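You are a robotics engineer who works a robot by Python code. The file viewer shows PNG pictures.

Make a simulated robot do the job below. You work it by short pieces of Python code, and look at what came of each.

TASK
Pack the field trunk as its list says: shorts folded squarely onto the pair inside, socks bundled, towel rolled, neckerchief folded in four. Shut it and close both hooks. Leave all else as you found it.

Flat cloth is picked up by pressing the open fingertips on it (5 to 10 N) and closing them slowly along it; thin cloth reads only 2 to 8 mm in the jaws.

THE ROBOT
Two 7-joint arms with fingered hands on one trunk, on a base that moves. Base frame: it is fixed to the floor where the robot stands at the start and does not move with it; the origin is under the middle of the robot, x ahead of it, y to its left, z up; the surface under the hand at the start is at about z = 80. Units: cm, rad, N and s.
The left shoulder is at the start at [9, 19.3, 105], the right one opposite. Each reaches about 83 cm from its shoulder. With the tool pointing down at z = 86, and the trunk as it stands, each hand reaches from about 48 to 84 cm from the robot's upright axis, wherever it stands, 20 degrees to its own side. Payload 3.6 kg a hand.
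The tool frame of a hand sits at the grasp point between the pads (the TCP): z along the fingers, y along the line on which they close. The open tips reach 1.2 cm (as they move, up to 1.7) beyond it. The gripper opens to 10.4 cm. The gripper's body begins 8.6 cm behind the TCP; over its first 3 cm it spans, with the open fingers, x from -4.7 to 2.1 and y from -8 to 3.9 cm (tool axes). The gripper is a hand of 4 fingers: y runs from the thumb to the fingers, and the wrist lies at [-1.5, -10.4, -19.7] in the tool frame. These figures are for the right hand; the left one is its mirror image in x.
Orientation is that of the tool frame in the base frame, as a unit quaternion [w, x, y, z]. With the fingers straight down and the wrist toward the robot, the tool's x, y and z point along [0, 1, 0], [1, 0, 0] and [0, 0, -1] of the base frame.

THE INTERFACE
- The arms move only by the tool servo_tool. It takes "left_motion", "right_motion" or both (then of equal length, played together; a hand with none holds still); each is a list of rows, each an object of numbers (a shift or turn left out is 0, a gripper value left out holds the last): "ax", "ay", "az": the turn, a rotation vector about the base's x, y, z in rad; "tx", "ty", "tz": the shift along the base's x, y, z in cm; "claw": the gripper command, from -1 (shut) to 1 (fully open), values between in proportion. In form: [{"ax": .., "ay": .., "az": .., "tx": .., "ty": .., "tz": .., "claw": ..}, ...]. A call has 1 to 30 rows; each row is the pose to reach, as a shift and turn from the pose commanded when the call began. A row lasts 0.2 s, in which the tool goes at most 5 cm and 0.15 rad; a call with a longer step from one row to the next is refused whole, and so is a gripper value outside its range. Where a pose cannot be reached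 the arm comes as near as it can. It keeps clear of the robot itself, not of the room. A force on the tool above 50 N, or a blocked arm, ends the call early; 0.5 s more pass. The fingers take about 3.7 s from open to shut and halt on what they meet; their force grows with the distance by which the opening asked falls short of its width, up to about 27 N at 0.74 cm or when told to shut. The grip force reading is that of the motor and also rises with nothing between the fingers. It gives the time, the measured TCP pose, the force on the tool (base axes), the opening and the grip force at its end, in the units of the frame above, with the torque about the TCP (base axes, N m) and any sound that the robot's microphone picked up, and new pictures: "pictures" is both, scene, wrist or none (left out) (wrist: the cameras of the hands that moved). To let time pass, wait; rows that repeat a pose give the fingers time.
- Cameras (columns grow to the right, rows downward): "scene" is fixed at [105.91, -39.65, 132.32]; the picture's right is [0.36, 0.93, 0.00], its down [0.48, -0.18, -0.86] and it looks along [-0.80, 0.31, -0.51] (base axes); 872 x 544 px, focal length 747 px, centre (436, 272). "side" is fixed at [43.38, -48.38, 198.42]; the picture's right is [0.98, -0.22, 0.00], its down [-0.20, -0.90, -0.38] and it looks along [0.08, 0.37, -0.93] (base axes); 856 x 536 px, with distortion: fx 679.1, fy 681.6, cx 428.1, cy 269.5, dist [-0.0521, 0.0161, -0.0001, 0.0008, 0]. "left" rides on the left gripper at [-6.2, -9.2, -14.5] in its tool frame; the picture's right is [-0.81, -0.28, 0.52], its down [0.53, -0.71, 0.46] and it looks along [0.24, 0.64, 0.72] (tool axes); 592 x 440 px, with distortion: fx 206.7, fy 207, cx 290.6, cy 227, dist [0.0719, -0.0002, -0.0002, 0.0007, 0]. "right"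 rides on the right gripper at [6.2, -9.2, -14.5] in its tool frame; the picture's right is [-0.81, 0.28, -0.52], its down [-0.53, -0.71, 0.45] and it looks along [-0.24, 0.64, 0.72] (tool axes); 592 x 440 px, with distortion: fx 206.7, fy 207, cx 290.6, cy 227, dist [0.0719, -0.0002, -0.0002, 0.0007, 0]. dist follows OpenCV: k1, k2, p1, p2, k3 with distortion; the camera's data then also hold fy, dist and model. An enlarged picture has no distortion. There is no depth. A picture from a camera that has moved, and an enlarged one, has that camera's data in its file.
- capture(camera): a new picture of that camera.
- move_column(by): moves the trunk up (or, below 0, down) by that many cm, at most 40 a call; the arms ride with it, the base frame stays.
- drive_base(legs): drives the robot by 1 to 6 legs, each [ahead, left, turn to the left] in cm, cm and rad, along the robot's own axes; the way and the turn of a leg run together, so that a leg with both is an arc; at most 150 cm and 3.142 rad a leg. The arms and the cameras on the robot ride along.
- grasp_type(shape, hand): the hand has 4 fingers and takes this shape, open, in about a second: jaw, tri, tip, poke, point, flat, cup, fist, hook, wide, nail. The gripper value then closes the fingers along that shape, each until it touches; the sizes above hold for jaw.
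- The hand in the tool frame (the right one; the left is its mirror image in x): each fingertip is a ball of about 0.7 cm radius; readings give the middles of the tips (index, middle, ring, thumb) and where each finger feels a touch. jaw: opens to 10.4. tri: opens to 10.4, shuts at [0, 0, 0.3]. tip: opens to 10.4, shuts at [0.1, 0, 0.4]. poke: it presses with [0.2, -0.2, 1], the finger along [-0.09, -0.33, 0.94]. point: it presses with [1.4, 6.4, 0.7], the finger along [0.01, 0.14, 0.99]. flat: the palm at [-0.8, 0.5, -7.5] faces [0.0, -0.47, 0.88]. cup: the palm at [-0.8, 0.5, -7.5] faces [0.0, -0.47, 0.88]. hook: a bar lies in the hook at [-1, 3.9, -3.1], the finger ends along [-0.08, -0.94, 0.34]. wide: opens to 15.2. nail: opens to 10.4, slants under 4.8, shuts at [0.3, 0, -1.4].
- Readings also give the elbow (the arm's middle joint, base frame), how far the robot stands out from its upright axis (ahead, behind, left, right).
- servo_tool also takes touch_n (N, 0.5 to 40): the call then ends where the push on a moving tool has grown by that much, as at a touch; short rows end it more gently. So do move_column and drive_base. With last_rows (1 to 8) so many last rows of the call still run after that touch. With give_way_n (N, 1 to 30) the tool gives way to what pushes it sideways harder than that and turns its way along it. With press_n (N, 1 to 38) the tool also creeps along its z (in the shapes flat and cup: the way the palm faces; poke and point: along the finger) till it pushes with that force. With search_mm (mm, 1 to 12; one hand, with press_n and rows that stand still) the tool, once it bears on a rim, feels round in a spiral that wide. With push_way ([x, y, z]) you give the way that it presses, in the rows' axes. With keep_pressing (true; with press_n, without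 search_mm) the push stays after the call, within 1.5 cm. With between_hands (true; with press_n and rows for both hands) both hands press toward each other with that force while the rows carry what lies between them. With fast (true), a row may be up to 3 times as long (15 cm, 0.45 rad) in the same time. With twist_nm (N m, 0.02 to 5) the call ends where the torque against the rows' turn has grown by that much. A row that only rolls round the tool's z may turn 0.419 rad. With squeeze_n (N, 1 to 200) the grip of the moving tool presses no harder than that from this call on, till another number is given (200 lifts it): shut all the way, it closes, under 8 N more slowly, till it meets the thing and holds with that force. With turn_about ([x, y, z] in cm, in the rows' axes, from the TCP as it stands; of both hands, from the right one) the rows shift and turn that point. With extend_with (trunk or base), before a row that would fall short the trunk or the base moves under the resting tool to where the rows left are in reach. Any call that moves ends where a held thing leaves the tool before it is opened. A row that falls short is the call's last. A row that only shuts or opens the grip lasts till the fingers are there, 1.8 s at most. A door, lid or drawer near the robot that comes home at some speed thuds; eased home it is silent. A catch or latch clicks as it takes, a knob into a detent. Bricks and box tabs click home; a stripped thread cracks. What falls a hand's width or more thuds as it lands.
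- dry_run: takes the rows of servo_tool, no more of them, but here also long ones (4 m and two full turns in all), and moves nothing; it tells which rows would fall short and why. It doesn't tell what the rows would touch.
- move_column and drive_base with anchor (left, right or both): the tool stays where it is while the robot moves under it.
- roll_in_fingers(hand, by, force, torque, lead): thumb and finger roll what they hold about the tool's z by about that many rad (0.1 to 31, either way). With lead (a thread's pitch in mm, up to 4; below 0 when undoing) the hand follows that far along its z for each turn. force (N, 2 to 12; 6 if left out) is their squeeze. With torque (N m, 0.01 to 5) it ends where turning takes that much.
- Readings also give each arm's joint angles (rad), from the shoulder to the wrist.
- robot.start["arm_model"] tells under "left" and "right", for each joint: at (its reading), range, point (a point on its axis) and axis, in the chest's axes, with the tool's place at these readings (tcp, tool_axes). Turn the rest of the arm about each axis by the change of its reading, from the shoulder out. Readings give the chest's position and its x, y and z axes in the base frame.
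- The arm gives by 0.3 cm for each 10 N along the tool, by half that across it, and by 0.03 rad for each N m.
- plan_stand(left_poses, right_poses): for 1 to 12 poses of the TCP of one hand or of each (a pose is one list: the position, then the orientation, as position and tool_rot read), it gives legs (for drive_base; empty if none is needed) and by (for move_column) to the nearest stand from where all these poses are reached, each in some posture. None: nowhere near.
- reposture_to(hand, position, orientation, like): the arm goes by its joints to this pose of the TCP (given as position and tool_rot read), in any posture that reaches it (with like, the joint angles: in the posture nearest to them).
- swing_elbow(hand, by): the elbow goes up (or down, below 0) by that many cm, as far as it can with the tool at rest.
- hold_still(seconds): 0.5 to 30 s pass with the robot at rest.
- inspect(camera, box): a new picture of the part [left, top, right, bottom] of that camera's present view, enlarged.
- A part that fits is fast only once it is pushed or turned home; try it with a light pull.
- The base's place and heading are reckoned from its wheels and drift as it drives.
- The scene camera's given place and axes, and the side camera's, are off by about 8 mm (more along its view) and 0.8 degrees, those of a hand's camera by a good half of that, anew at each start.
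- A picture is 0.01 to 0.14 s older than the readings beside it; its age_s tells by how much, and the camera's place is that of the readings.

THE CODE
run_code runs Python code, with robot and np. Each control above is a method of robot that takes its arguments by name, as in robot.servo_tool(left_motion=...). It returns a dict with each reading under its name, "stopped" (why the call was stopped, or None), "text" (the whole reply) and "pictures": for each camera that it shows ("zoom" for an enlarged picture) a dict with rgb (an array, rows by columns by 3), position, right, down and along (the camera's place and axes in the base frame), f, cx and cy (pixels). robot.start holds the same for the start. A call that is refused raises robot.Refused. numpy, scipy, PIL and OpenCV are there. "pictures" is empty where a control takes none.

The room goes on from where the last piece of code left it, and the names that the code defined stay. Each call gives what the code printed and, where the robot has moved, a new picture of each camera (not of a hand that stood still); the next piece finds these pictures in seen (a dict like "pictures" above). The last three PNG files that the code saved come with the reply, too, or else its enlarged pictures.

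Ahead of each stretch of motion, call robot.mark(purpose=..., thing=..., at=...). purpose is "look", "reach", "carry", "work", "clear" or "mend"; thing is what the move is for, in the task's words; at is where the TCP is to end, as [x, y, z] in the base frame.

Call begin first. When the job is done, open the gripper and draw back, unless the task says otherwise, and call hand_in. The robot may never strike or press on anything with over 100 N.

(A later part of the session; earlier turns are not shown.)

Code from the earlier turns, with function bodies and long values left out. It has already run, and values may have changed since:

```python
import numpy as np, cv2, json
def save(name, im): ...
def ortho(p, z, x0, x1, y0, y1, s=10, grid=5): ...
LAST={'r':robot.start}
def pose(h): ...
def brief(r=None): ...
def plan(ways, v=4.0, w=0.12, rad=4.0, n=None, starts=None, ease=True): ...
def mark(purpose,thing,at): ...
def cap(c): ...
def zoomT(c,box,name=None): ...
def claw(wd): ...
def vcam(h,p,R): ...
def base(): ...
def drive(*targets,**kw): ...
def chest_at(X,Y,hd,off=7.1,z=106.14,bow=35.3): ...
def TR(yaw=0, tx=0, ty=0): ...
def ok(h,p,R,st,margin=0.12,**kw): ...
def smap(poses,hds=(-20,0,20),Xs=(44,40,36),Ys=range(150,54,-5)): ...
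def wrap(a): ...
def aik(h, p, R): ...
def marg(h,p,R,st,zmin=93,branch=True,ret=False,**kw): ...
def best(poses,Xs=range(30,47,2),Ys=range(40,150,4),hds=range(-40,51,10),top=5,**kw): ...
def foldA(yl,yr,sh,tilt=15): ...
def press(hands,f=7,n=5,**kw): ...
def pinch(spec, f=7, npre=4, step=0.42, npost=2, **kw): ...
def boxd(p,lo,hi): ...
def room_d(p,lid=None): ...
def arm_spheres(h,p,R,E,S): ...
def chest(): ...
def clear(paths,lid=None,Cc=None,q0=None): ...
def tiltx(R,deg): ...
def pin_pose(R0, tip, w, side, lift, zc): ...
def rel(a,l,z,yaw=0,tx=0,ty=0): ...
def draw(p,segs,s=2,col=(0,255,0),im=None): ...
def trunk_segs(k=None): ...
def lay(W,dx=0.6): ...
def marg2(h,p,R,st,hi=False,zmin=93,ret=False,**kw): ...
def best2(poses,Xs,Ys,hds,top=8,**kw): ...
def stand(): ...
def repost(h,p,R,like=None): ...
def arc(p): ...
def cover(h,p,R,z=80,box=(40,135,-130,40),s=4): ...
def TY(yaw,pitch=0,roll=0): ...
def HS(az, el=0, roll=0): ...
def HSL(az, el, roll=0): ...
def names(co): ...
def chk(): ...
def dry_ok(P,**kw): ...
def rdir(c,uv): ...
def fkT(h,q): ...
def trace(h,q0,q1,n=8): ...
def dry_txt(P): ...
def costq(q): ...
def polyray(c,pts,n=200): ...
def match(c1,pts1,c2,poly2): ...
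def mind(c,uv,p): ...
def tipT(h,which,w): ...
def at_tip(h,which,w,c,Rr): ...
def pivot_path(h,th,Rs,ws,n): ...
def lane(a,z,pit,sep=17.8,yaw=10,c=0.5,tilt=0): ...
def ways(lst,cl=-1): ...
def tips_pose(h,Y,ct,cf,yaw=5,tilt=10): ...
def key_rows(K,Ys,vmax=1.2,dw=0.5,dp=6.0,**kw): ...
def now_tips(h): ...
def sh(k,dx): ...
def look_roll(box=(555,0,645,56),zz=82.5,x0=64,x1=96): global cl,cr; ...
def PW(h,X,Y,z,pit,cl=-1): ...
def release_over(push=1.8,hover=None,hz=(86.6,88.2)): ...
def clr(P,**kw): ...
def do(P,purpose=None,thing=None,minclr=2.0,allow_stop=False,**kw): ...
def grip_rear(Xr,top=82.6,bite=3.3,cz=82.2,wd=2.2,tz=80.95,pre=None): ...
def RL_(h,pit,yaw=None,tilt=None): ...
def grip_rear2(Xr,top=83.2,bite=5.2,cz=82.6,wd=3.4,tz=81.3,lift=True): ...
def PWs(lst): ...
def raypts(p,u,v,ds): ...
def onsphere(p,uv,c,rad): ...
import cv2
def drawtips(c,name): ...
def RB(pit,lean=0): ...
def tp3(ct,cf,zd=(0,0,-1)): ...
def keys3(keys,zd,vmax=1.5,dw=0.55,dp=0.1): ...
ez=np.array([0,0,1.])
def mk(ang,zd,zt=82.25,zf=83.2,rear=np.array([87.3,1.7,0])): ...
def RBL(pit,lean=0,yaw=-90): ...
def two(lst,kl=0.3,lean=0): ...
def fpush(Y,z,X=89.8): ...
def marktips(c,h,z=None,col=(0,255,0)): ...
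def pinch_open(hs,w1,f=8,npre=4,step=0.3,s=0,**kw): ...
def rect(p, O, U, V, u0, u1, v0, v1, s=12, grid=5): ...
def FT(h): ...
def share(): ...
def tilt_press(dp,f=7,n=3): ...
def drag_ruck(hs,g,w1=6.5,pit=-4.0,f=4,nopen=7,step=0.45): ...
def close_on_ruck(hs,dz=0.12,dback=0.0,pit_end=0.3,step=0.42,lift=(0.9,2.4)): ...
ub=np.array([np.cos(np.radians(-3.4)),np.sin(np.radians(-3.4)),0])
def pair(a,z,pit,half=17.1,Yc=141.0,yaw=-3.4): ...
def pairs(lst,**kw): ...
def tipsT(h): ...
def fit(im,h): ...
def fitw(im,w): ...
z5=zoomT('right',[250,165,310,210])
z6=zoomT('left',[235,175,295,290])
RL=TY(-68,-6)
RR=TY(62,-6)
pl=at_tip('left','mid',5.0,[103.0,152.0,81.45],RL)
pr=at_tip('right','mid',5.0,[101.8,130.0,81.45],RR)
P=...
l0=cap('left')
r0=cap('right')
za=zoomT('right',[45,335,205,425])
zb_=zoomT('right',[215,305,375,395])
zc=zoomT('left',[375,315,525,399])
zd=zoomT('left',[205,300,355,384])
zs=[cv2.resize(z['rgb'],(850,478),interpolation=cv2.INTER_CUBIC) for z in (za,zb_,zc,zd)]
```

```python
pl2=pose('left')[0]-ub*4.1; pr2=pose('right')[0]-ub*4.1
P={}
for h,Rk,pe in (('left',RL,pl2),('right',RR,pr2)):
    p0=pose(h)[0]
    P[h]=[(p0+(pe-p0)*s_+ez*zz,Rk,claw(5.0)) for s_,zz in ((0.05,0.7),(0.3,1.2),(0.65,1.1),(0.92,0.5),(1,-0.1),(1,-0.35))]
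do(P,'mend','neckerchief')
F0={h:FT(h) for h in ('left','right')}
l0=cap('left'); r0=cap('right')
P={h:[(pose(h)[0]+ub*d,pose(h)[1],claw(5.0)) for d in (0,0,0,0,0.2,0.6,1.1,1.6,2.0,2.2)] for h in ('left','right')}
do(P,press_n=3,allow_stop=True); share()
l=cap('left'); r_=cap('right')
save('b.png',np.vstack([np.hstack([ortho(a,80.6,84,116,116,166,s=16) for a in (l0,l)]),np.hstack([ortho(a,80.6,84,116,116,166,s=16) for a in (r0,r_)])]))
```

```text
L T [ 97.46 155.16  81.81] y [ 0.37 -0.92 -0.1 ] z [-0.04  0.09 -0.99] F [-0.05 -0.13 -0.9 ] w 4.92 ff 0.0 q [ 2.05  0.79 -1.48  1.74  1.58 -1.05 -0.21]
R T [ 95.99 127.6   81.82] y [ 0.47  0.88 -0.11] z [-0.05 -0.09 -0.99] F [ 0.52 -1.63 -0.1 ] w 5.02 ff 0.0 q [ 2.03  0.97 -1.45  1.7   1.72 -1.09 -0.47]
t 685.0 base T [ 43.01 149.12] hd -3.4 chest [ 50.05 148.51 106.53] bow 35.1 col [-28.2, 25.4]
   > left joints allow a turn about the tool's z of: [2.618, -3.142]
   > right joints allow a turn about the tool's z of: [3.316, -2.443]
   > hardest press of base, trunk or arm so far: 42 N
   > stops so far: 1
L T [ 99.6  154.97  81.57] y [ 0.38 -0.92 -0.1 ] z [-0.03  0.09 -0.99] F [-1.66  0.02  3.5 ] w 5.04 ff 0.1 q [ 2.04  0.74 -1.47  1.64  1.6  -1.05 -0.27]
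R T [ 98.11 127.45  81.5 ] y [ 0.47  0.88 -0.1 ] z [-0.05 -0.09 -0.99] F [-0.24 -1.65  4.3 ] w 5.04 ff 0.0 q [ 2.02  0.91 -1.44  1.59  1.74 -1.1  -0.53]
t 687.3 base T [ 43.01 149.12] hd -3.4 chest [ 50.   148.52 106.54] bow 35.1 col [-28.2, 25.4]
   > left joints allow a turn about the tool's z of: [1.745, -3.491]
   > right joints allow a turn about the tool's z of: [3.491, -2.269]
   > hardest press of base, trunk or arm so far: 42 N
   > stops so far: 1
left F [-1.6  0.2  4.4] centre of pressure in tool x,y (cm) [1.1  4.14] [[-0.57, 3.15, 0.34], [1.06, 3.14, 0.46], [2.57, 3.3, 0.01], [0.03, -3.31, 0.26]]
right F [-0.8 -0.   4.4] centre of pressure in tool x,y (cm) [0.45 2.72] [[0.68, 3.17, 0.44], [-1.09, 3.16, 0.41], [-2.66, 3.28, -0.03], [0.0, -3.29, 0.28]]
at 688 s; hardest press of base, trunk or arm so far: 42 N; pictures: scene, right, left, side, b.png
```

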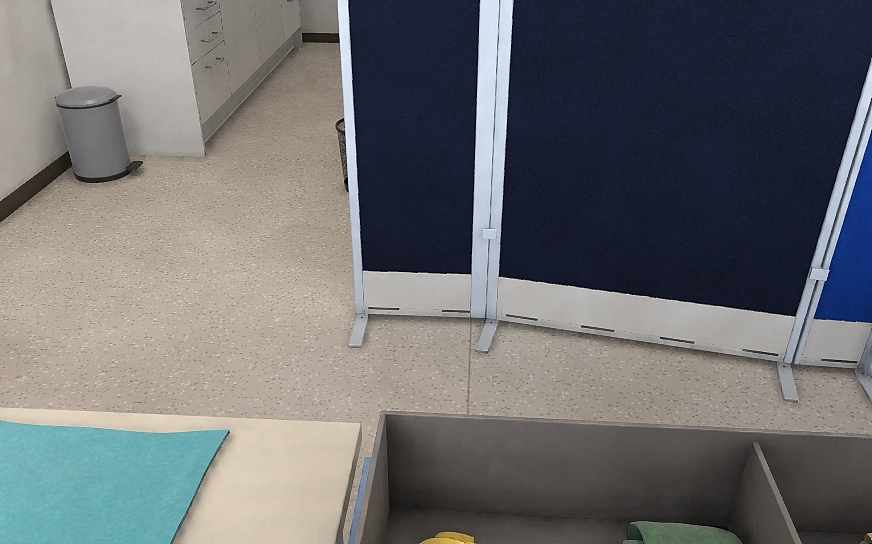

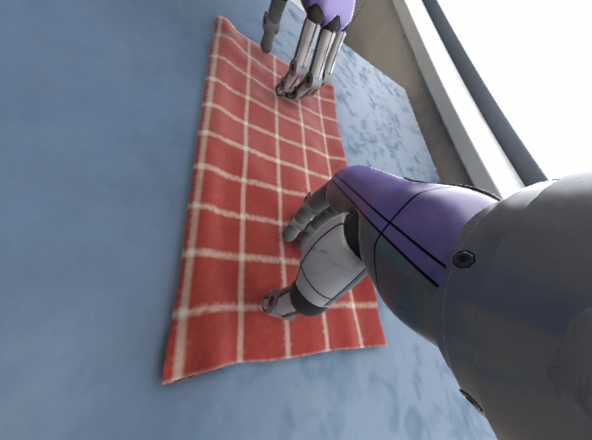

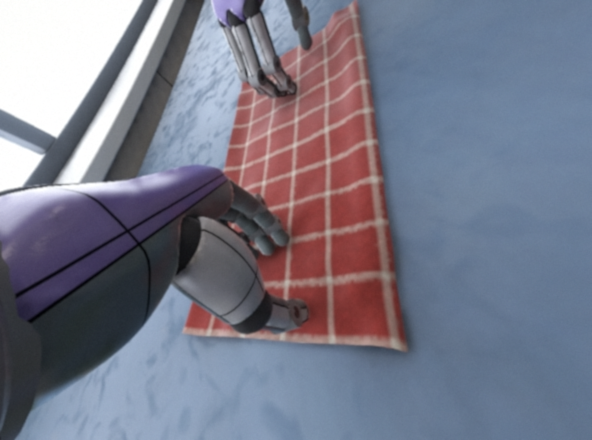

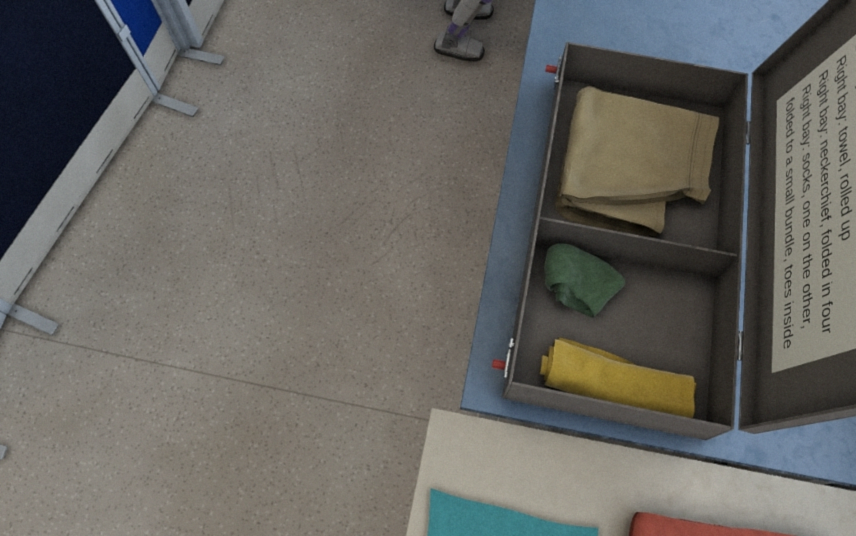

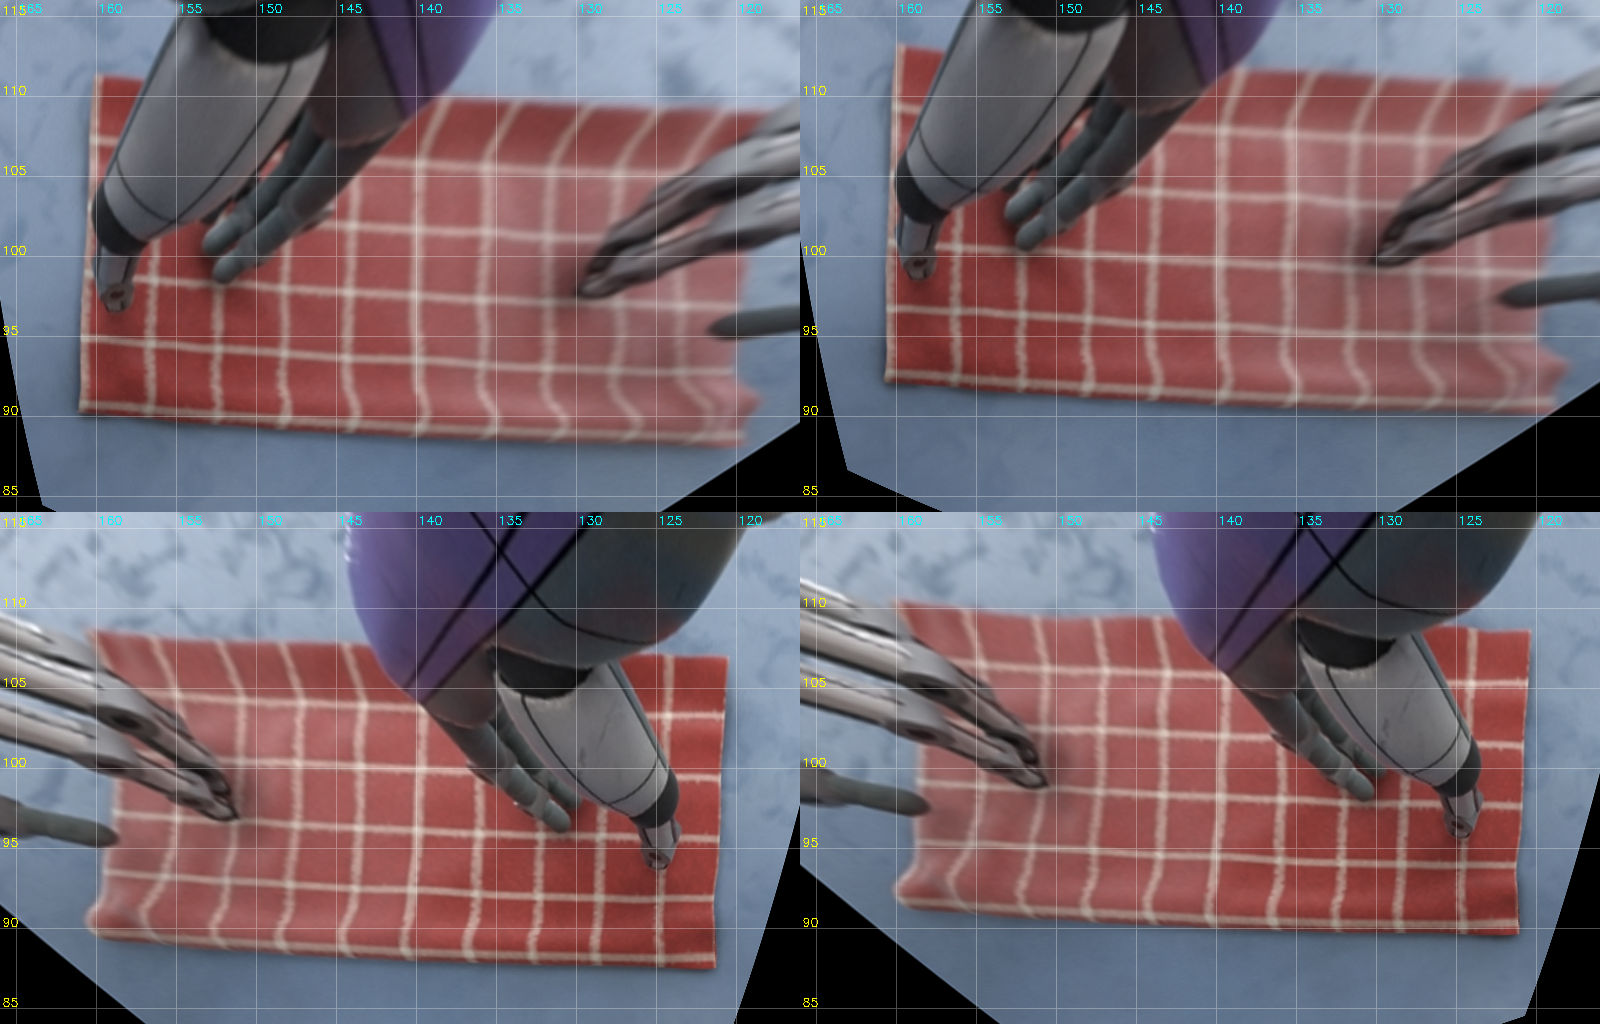

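```python
for X,z,pits in [(82,81.2,(0,)),(85,81.2,(0,)),(88,81.2,(0,)),(92,81.2,(0,)),(95,95,(0,20,35)),(103,98,(0,20,35)),(112,92,(0,20,35)),(118,84,(-15,0,20)),(122,84,(-15,0,20)),(126,84,(0,20,35)),(110,81.2,(-4,)),(114,81.2,(-4,))]:
    print(X,z,[(pit,[marg2(h,pp[0],pp[1],stand()) for h,pp in zip(('left','right'),pair(X,z,pit,half=16.8))]) for pit in pits])
save('a.png',np.vstack([ortho(l,80.05,90,160,100,190,s=7),ortho(r_,80.05,90,160,100,190,s=7)]))
```

```text
82 81.2 [(0, [-0.1, -0.12])]
85 81.2 [(0, [0.0, -0.01])]
88 81.2 [(0, [0.11, 0.1])]
92 81.2 [(0, [0.26, 0.24])]
95 95 [(0, [0.42, 0.41]), (20, [0.15, 0.13]), (35, [0.01, -0.0])]
103 98 [(0, [0.53, 0.57]), (20, [0.47, 0.46]), (35, [0.31, 0.3])]
112 92 [(0, [0.71, 0.75]), (20, [0.81, 0.83]), (35, [0.68, 0.68])]
118 84 [(-15, [-1, -1]), (0, [0.56, 0.57]), (20, [0.92, 0.99])]
122 84 [(-15, [-1, -1]), (0, [-1, -1]), (20, [0.71, 0.72])]
126 84 [(0, [-1, -1]), (20, [0.31, 0.33]), (35, [0.59, 0.6])]
110 81.2 [(-4, [0.85, 0.88])]
114 81.2 [(-4, [0.77, 0.78])]
at 688 s; hardest press of base, trunk or arm so far: 42 N; pictures: a.png
```

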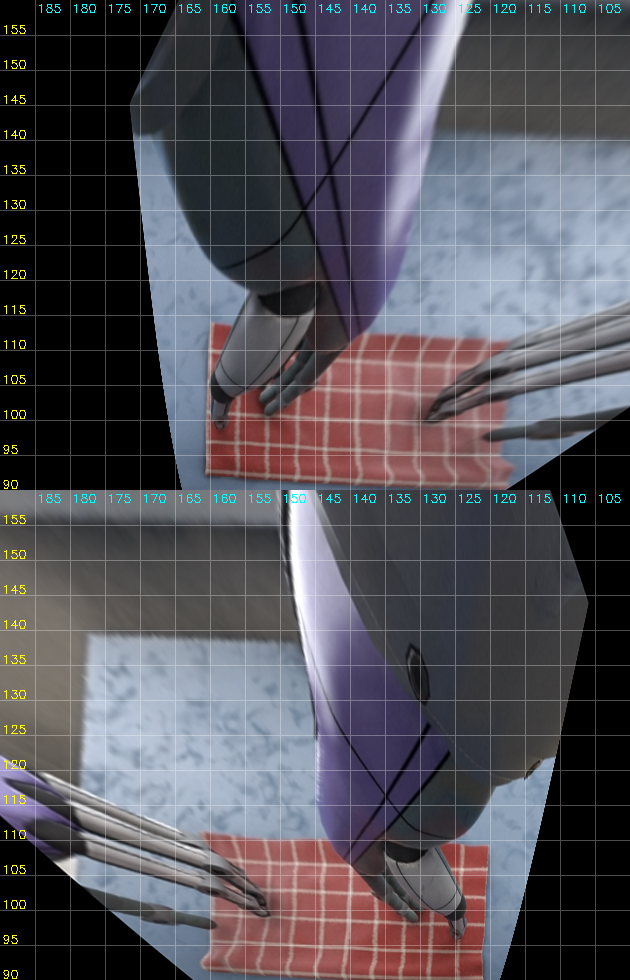

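```python
XF={'left':np.array([91.5,158.2,0]),'right':np.array([89.9,123.6,0])}
def kk(h,a,za,b,zb2): return (XF[h]+ub*a+ez*za, XF[h]+ub*b+ez*zb2)
W={}
for h in ('left','right'):
    p,Rr,c,w=tp3(*kk(h,-1.7,82.3,6.8,82.3)); p0,R0=pose(h)
    W[h]=[(p0+ez*3.0,R0,claw(5.5)),(p+ez*3.0,Rr,c),(p,Rr,c)]
P=plan(W,v=2.6,w=0.13,rad=2.5); print(len(P['left']))
do(P,'mend','neckerchief')
F0={h:FT(h) for h in ('left','right')}
l0=cap('left'); r0=cap('right')
for c,h in ((l0,'left'),(r0,'right')): c['rgb']=marktips(c,h,80.9)
save('b.png',np.hstack([ortho(l0,80.9,86,112,143,166,s=30,grid=2),ortho(r0,80.9,86,112,116,139,s=30,grid=2)]))
```

```text
14
L T [ 94.11 158.1   82.39] y [ 1.   -0.06 -0.01] z [-0.01 -0.   -1.  ] F [-0.1  -0.26 -0.7 ] w 7.13 ff 0.2 q [ 2.05  0.87 -1.54  2.21  0.83 -1.43  1.39]
R T [ 92.53 123.4   82.39] y [ 1.   -0.06 -0.01] z [-0.01 -0.   -1.  ] F [-0.49 -1.1   0.2 ] w 7.03 ff 0.0 q [ 2.    1.18 -1.48  2.2   0.9  -1.23  1.12]
t 690.8 base T [ 43.01 149.12] hd -3.4 chest [ 50.02 148.52 106.62] bow 35.1 col [-28.2, 25.4]
   > left joints allow a turn about the tool's z of: [4.014, -1.745]
   > right joints allow a turn about the tool's z of: [1.92, -3.84]
   > hardest press of base, trunk or arm so far: 42 N
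   > stops so far: 1
at 691 s; hardest press of base, trunk or arm so far: 42 N; pictures: scene, right, left, side, b.png
```

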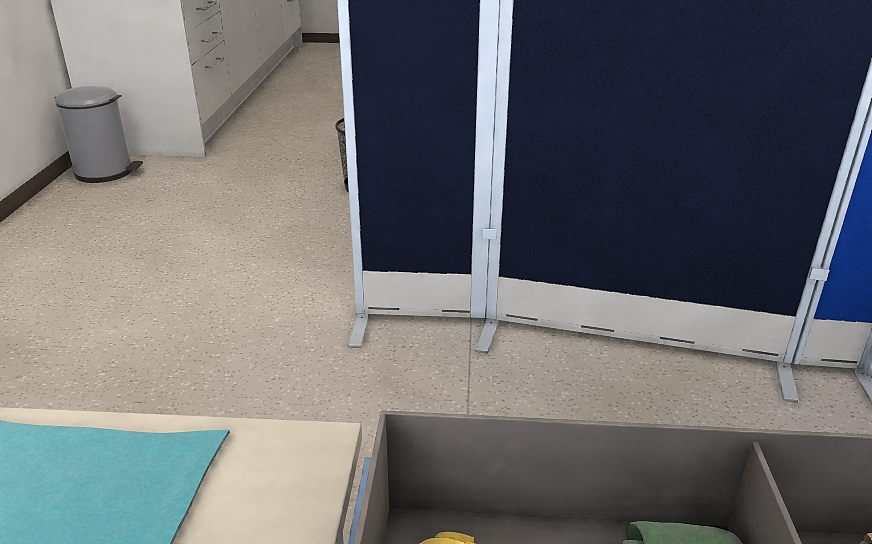

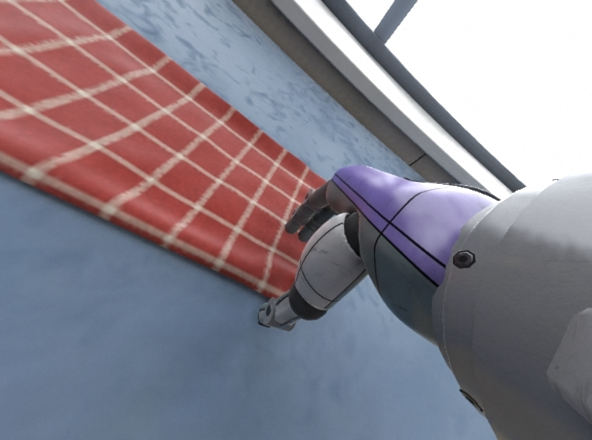

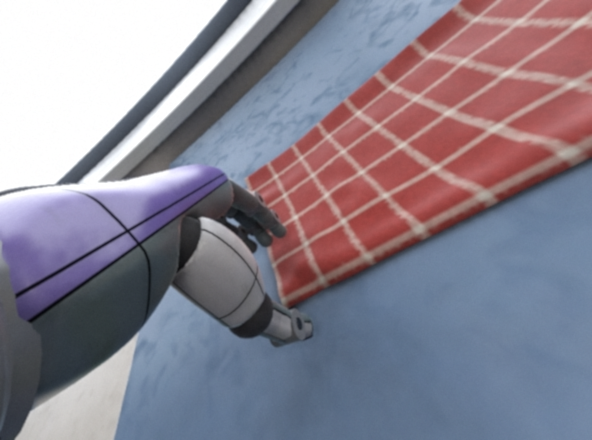

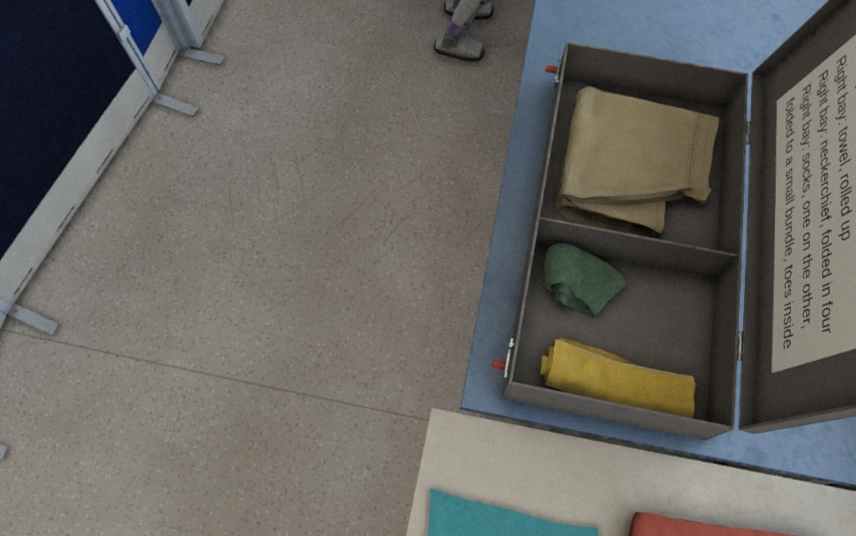

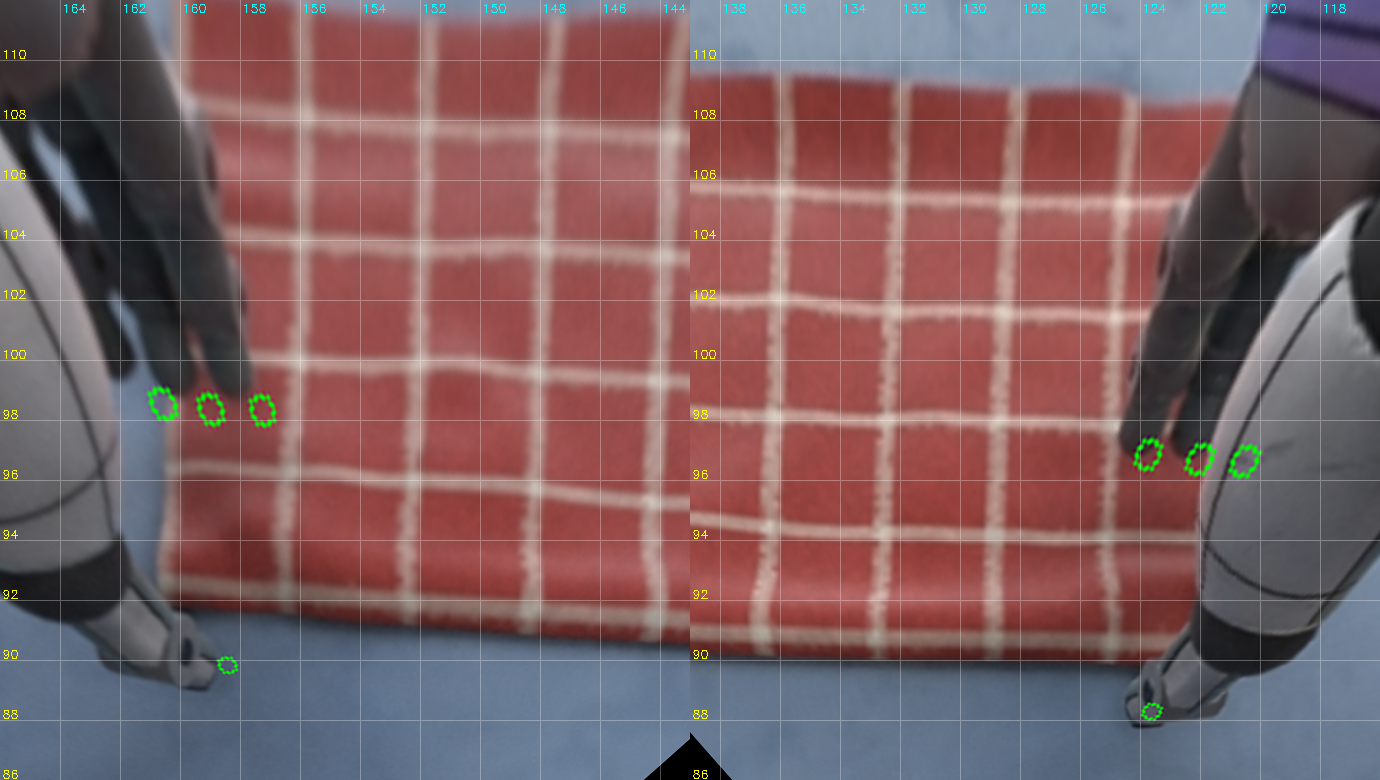

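```python
P={}
for h in ('left','right'):
    keys=[kk(h,-1.7,82.1,6.8,82.1),kk(h,-1.7,81.1,6.8,81.1),kk(h,-1.5,80.82,6.8,80.85),kk(h,2.3,80.85,6.8,80.88)]
    P[h]=keys3(keys,(0,0,-1),vmax=1.0,dw=0.45)
print(len(P['left']))
do(P,'mend','neckerchief',squeeze_n=9); share()
z1=zoomT('left',[200,170,400,340]); z2=zoomT('right',[180,170,380,340])
save('a.png',np.hstack([fit(z1['rgb'],640),fit(z2['rgb'],640)]))
```

```text
11
L T [ 96.08 157.96  81.17] y [ 1.   -0.06  0.01] z [ 0.01 -0.   -1.  ] F [ 0.12 -0.5   0.  ] w 2.69 ff 3.8 q [ 2.02  0.84 -1.54  2.14  0.8  -1.39  1.36]
R T [ 94.47 123.35  81.25] y [ 1.   -0.07  0.  ] z [ 0. -0. -1.] F [-0.57 -0.92  0.3 ] w 2.47 ff 2.9 q [ 2.    1.14 -1.51  2.13  0.87 -1.19  1.12]
t 693.5 base T [ 43.01 149.12] hd -3.4 chest [ 50.03 148.51 106.61] bow 35.1 col [-28.2, 25.4]
   > left joints allow a turn about the tool's z of: [3.84, -1.92]
   > right joints allow a turn about the tool's z of: [2.094, -3.665]
   > hardest press of base, trunk or arm so far: 42 N
   > stops so far: 1
left F [ 0.2 -0.2  0.7] centre of pressure in tool x,y (cm) [1.49 8.93] [[-0.64, 1.69, 0.24], [1.14, 1.88, 0.21], [2.68, 1.72, 0.03], [-0.1, -1.24, -0.02]]
right F [-0.1  0.2  0.1] centre of pressure in tool x,y (cm) [-31.11   5.3 ] [[0.61, 1.47, 0.31], [-1.09, 1.89, 0.28], [-2.63, 1.64, -0.04], [0.11, -1.26, 0.09]]
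at 694 s; hardest press of base, trunk or arm so far: 42 N; pictures: scene, right, left, side, a.png
```

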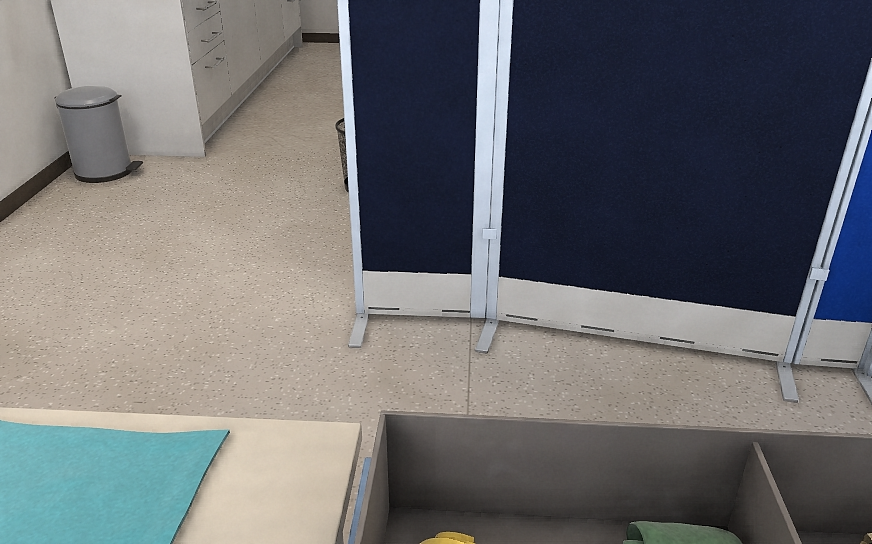

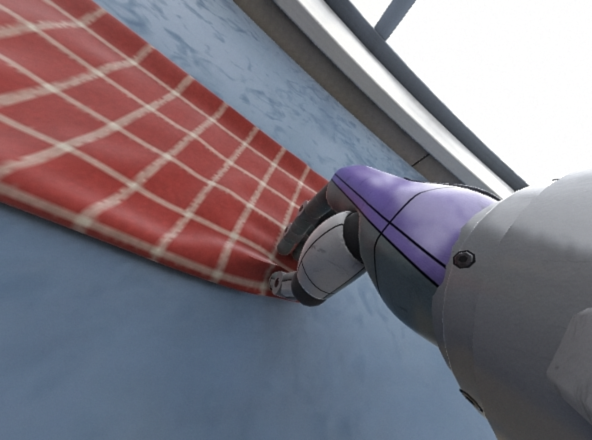

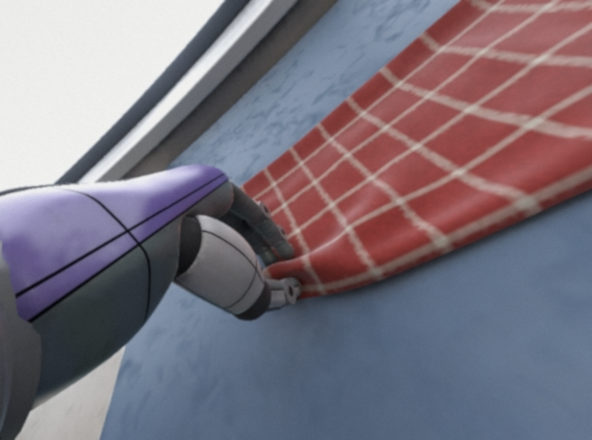

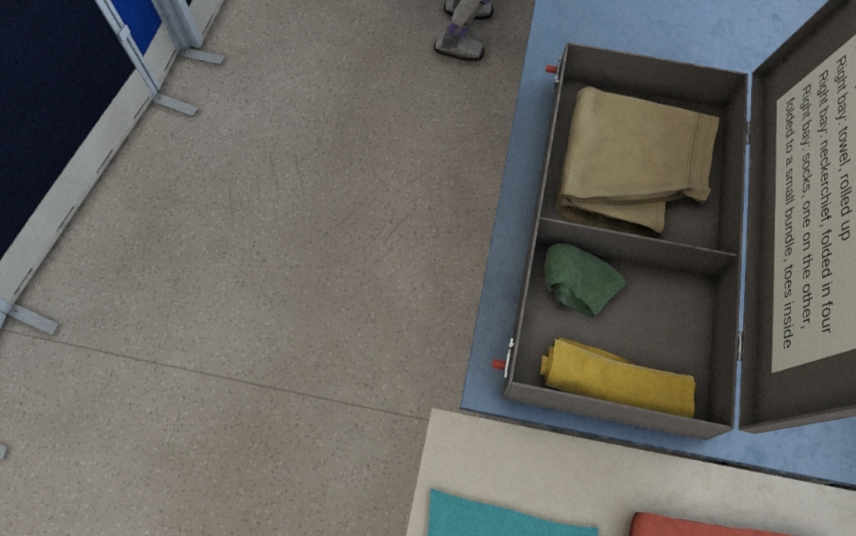

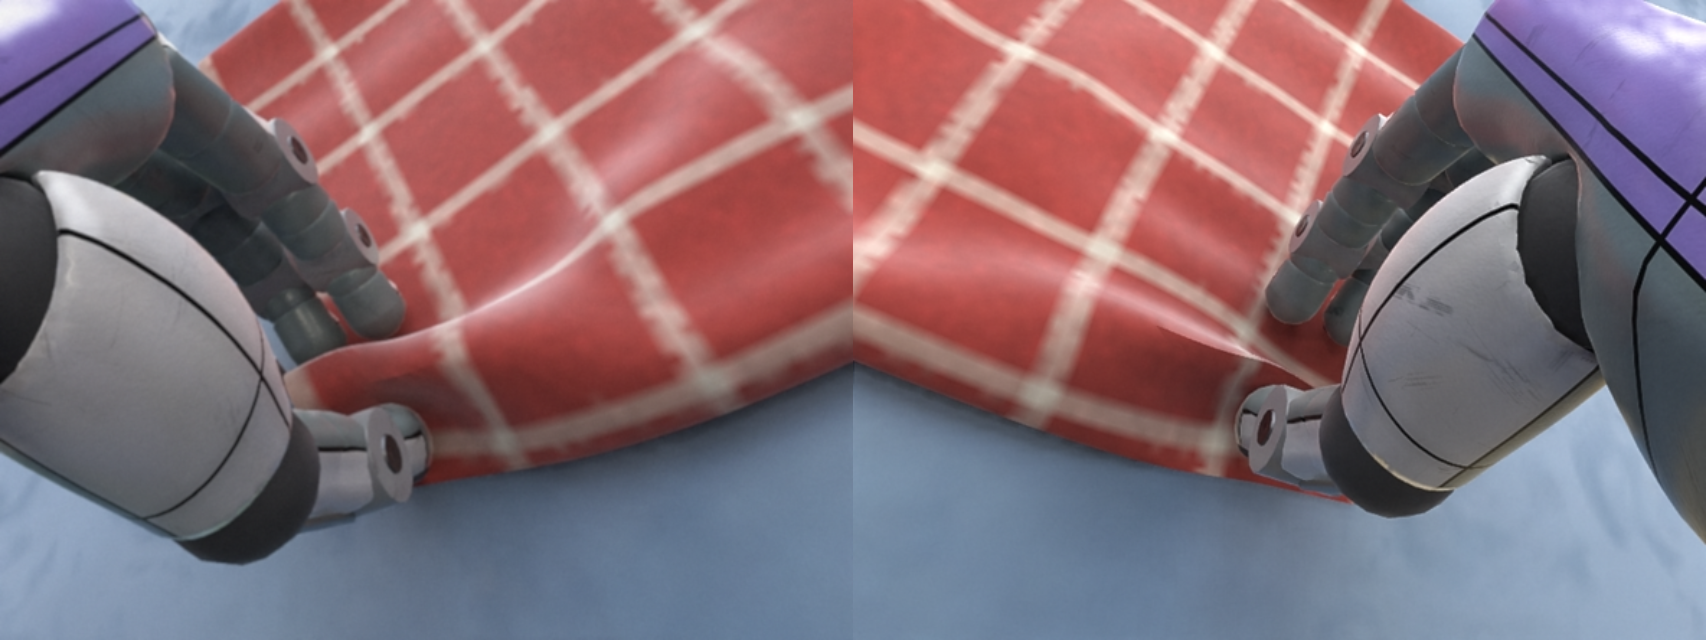

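```python
P={}
for h in ('left','right'):
    p,Rr=pose(h); Rk=TY(-3.4,0.3); p=p+ub*0.2
    P[h]=[(p+ez*0.05,Rk,claw(2.0)),(p+ez*0.1,Rk,claw(1.4)),(p+ez*0.15,Rk,-1),(p+ez*0.2,Rk,-1),(p+ez*0.25,Rk,-1),(p+ez*1.2,Rk,-1),(p+ez*2.8+ub*0.2,Rk,-1),(p+ez*4.2+ub*0.5,Rk,-1),(p+ez*5+ub*0.7,Rk,-1)]
do(P,'mend','neckerchief',squeeze_n=9,allow_stop=True)
z1=zoomT('left',[200,170,460,400]); z2=zoomT('right',[120,170,380,400])
save('a.png',np.hstack([fit(z1['rgb'],640),fit(z2['rgb'],640)]))
```

```text
L T [ 97.01 157.9   86.15] y [ 1.   -0.06  0.  ] z [ 0. -0. -1.] F [-0.15 -0.4  -1.  ] w 0.96 ff 9.0 q [ 2.13  0.83 -1.5   2.11  0.93 -1.43  1.31]
R T [ 95.35 123.32  86.21] y [ 1.   -0.06  0.  ] z [ 0. -0. -1.] F [-0.49 -1.1   0.  ] w 0.67 ff 9.2 q [ 2.1   1.12 -1.46  2.1   1.01 -1.26  1.04]
t 696.4 base T [ 43.01 149.13] hd -3.4 chest [ 50.   148.52 106.76] bow 35.0 col [-28.2, 25.4]
   > left joints allow a turn about the tool's z of: [3.84, -1.92]
   > right joints allow a turn about the tool's z of: [2.269, -3.491]
   > hardest press of base, trunk or arm so far: 42 N
   > stops so far: 1
at 697 s; hardest press of base, trunk or arm so far: 42 N; pictures: scene, right, left, side, a.png
```

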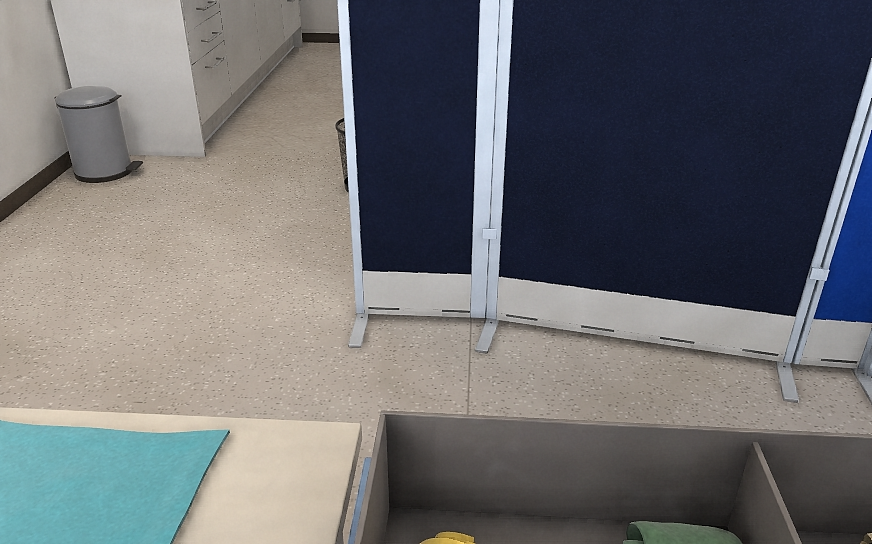

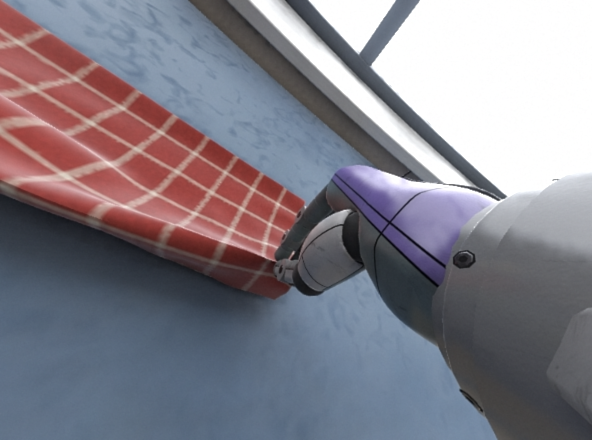

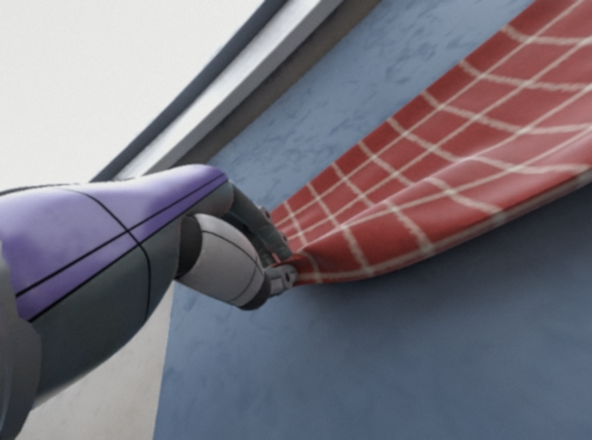

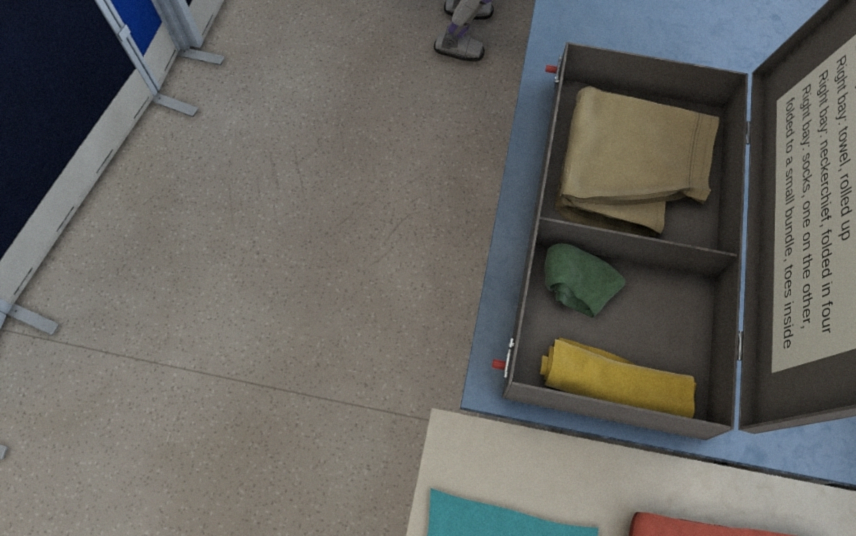

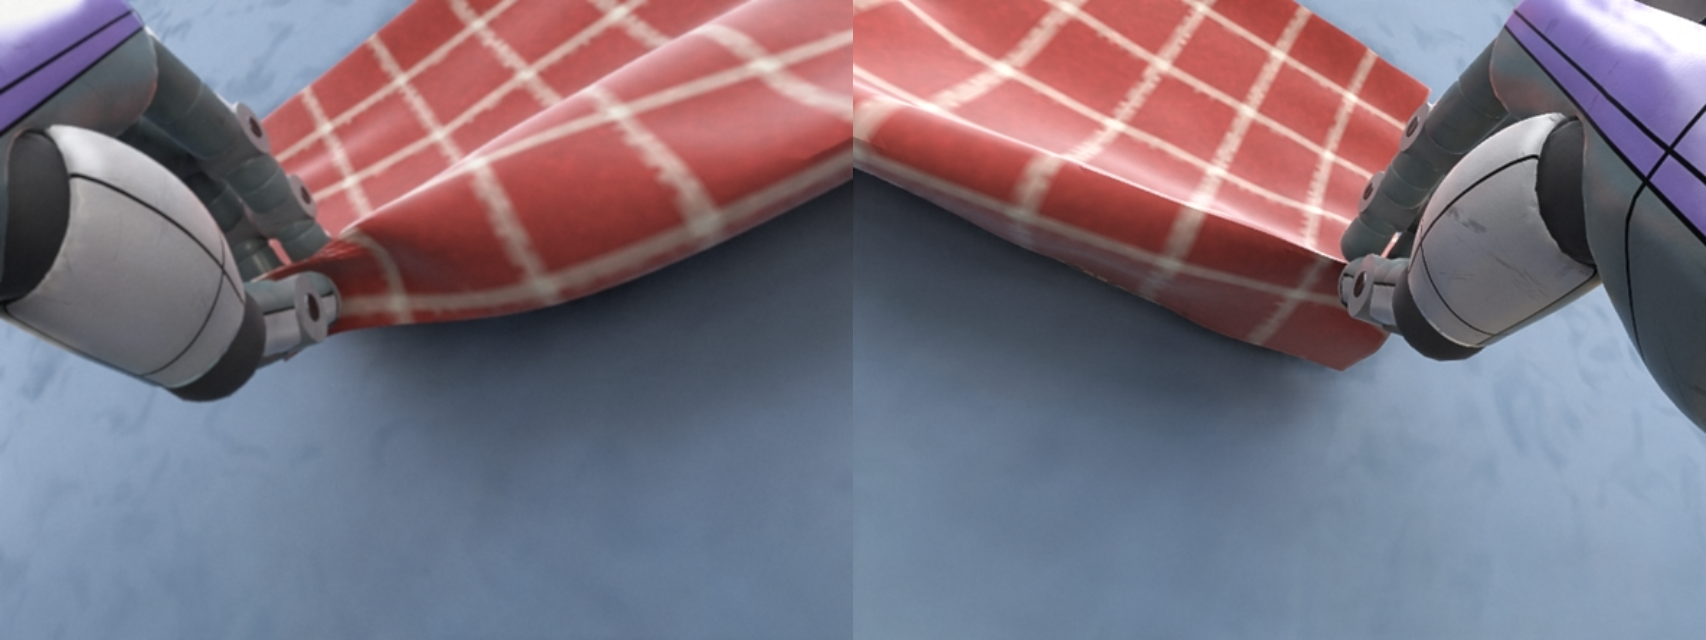

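```python
l=cap('left'); r_=cap('right')
save('b.png',np.hstack([ortho(l,80.6,86,118,130,166,s=22,grid=2),ortho(r_,80.6,86,118,116,152,s=22,grid=2)]))
print(LAST['r']['left_fingertips'],LAST['r']['right_fingertips'])
z1=zoomT('left',[250,220,350,310]); z2=zoomT('right',[200,225,310,315])
save('a.png',np.hstack([fit(z1['rgb'],640),fit(z2['rgb'],640)]))
```

```text
[[-0.57, 1.01, 0.29], [1.1, 1.04, 0.33], [2.68, 0.66, -0.03], [-0.06, -0.51, 0.05]] [[0.65, 0.71, 0.29], [-1.11, 0.83, 0.29], [-2.71, 0.5, 0.14], [0.09, -0.57, 0.12]]
at 697 s; hardest press of base, trunk or arm so far: 42 N; pictures: b.png, a.png
```

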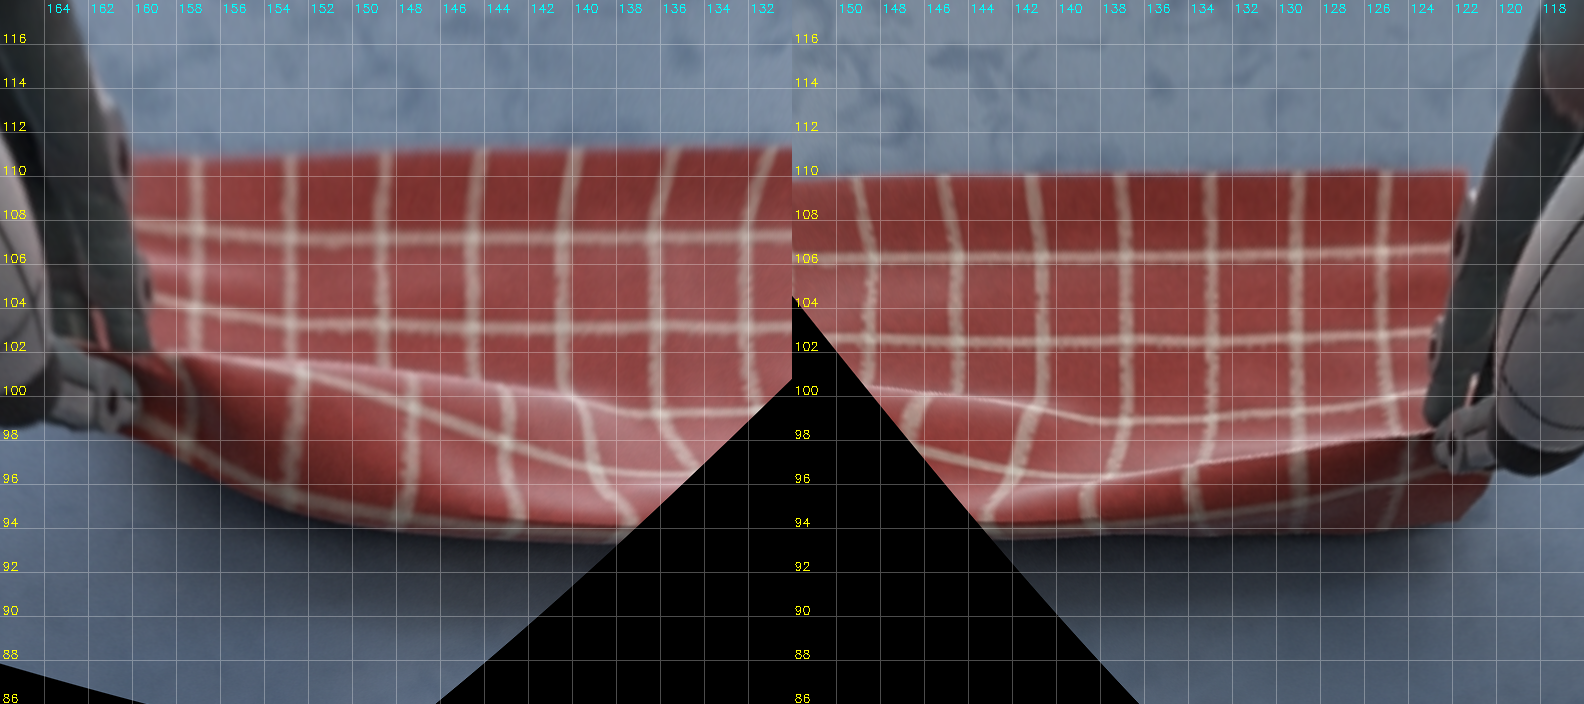

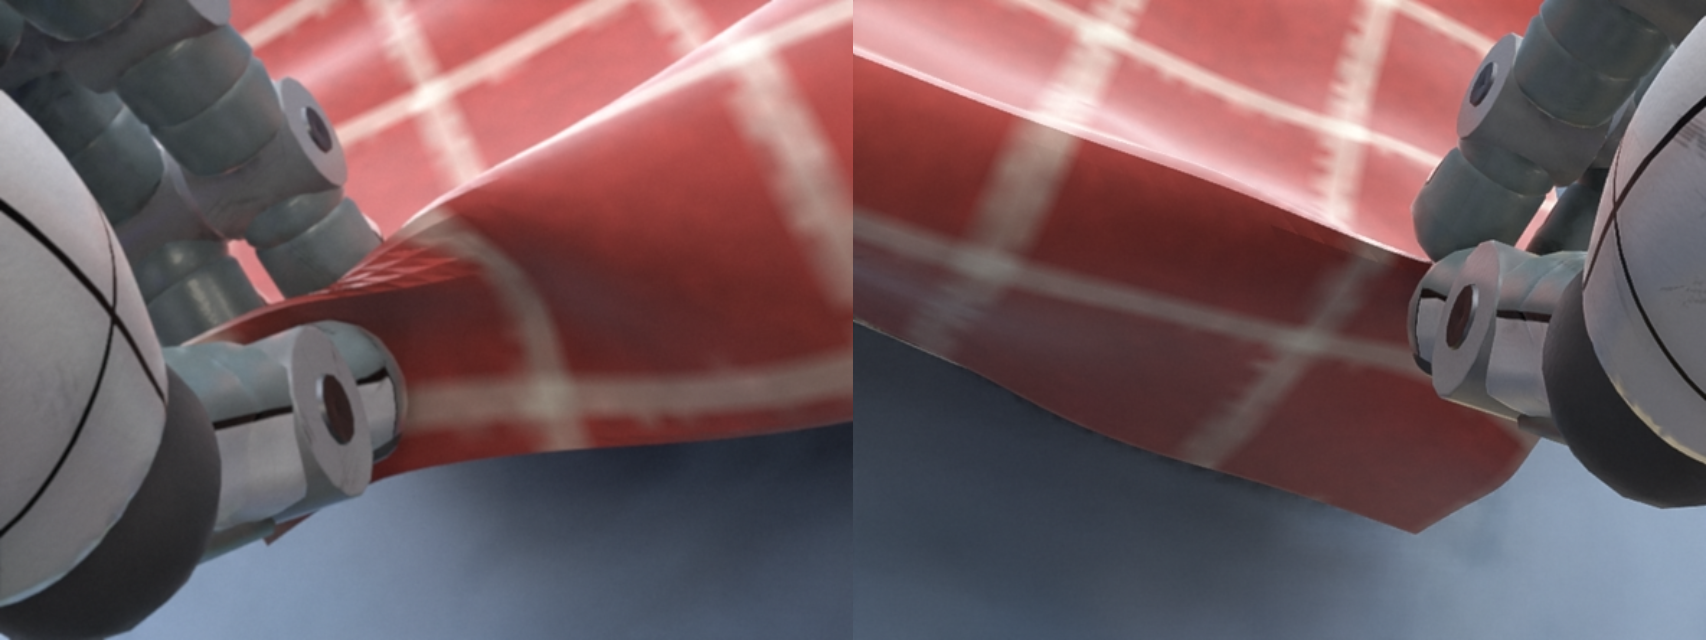

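```python
P=plan(pairs([(98.5,90.5,0),(102.5,94.0,0),(105,95.0,0)],half=17.25,Yc=140.5),v=2.2)
do(P,'mend','neckerchief',allow_stop=True)
z1=zoomT('left',[220,170,592,440]); z2=zoomT('right',[0,170,372,440])
save('a.png',np.hstack([fit(z1['rgb'],600),fit(z2['rgb'],600)]))
```

```text
STOPPED: stopped in row 3 (right hand): the held thing left the tool; the commanded pose is now the measured one
L T [ 98.29 157.8   88.45] y [ 1.   -0.06  0.  ] z [ 0. -0. -1.] F [ 0.17 -0.14 -0.9 ] w 0.96 ff 9.3 q [ 2.16  0.81 -1.46  2.06  0.99 -1.45  1.25]
R T [ 96.49 123.21  88.45] y [ 1.   -0.06  0.  ] z [ 0.  0. -1.] F [-0.71 -1.09 -0.1 ] w 0.0 ff 8.0 q [ 2.13  1.1  -1.43  2.05  1.06 -1.3   1.  ]
t 697.6 base T [ 43.01 149.12] hd -3.4 chest [ 50.   148.52 106.76] bow 35.0 col [-28.5, 25.2]
   > left joints allow a turn about the tool's z of: [3.665, -2.443]
   > right joints allow a turn about the tool's z of: [2.618, -3.491]
   > hardest press of base, trunk or arm so far: 42 N
   > stops so far: 1
   > stopped in row 3 (right hand): the held thing left the tool; the commanded pose is now the measured one
at 699 s; hardest press of base, trunk or arm so far: 42 N; pictures: scene, right, left, side, a.png
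```

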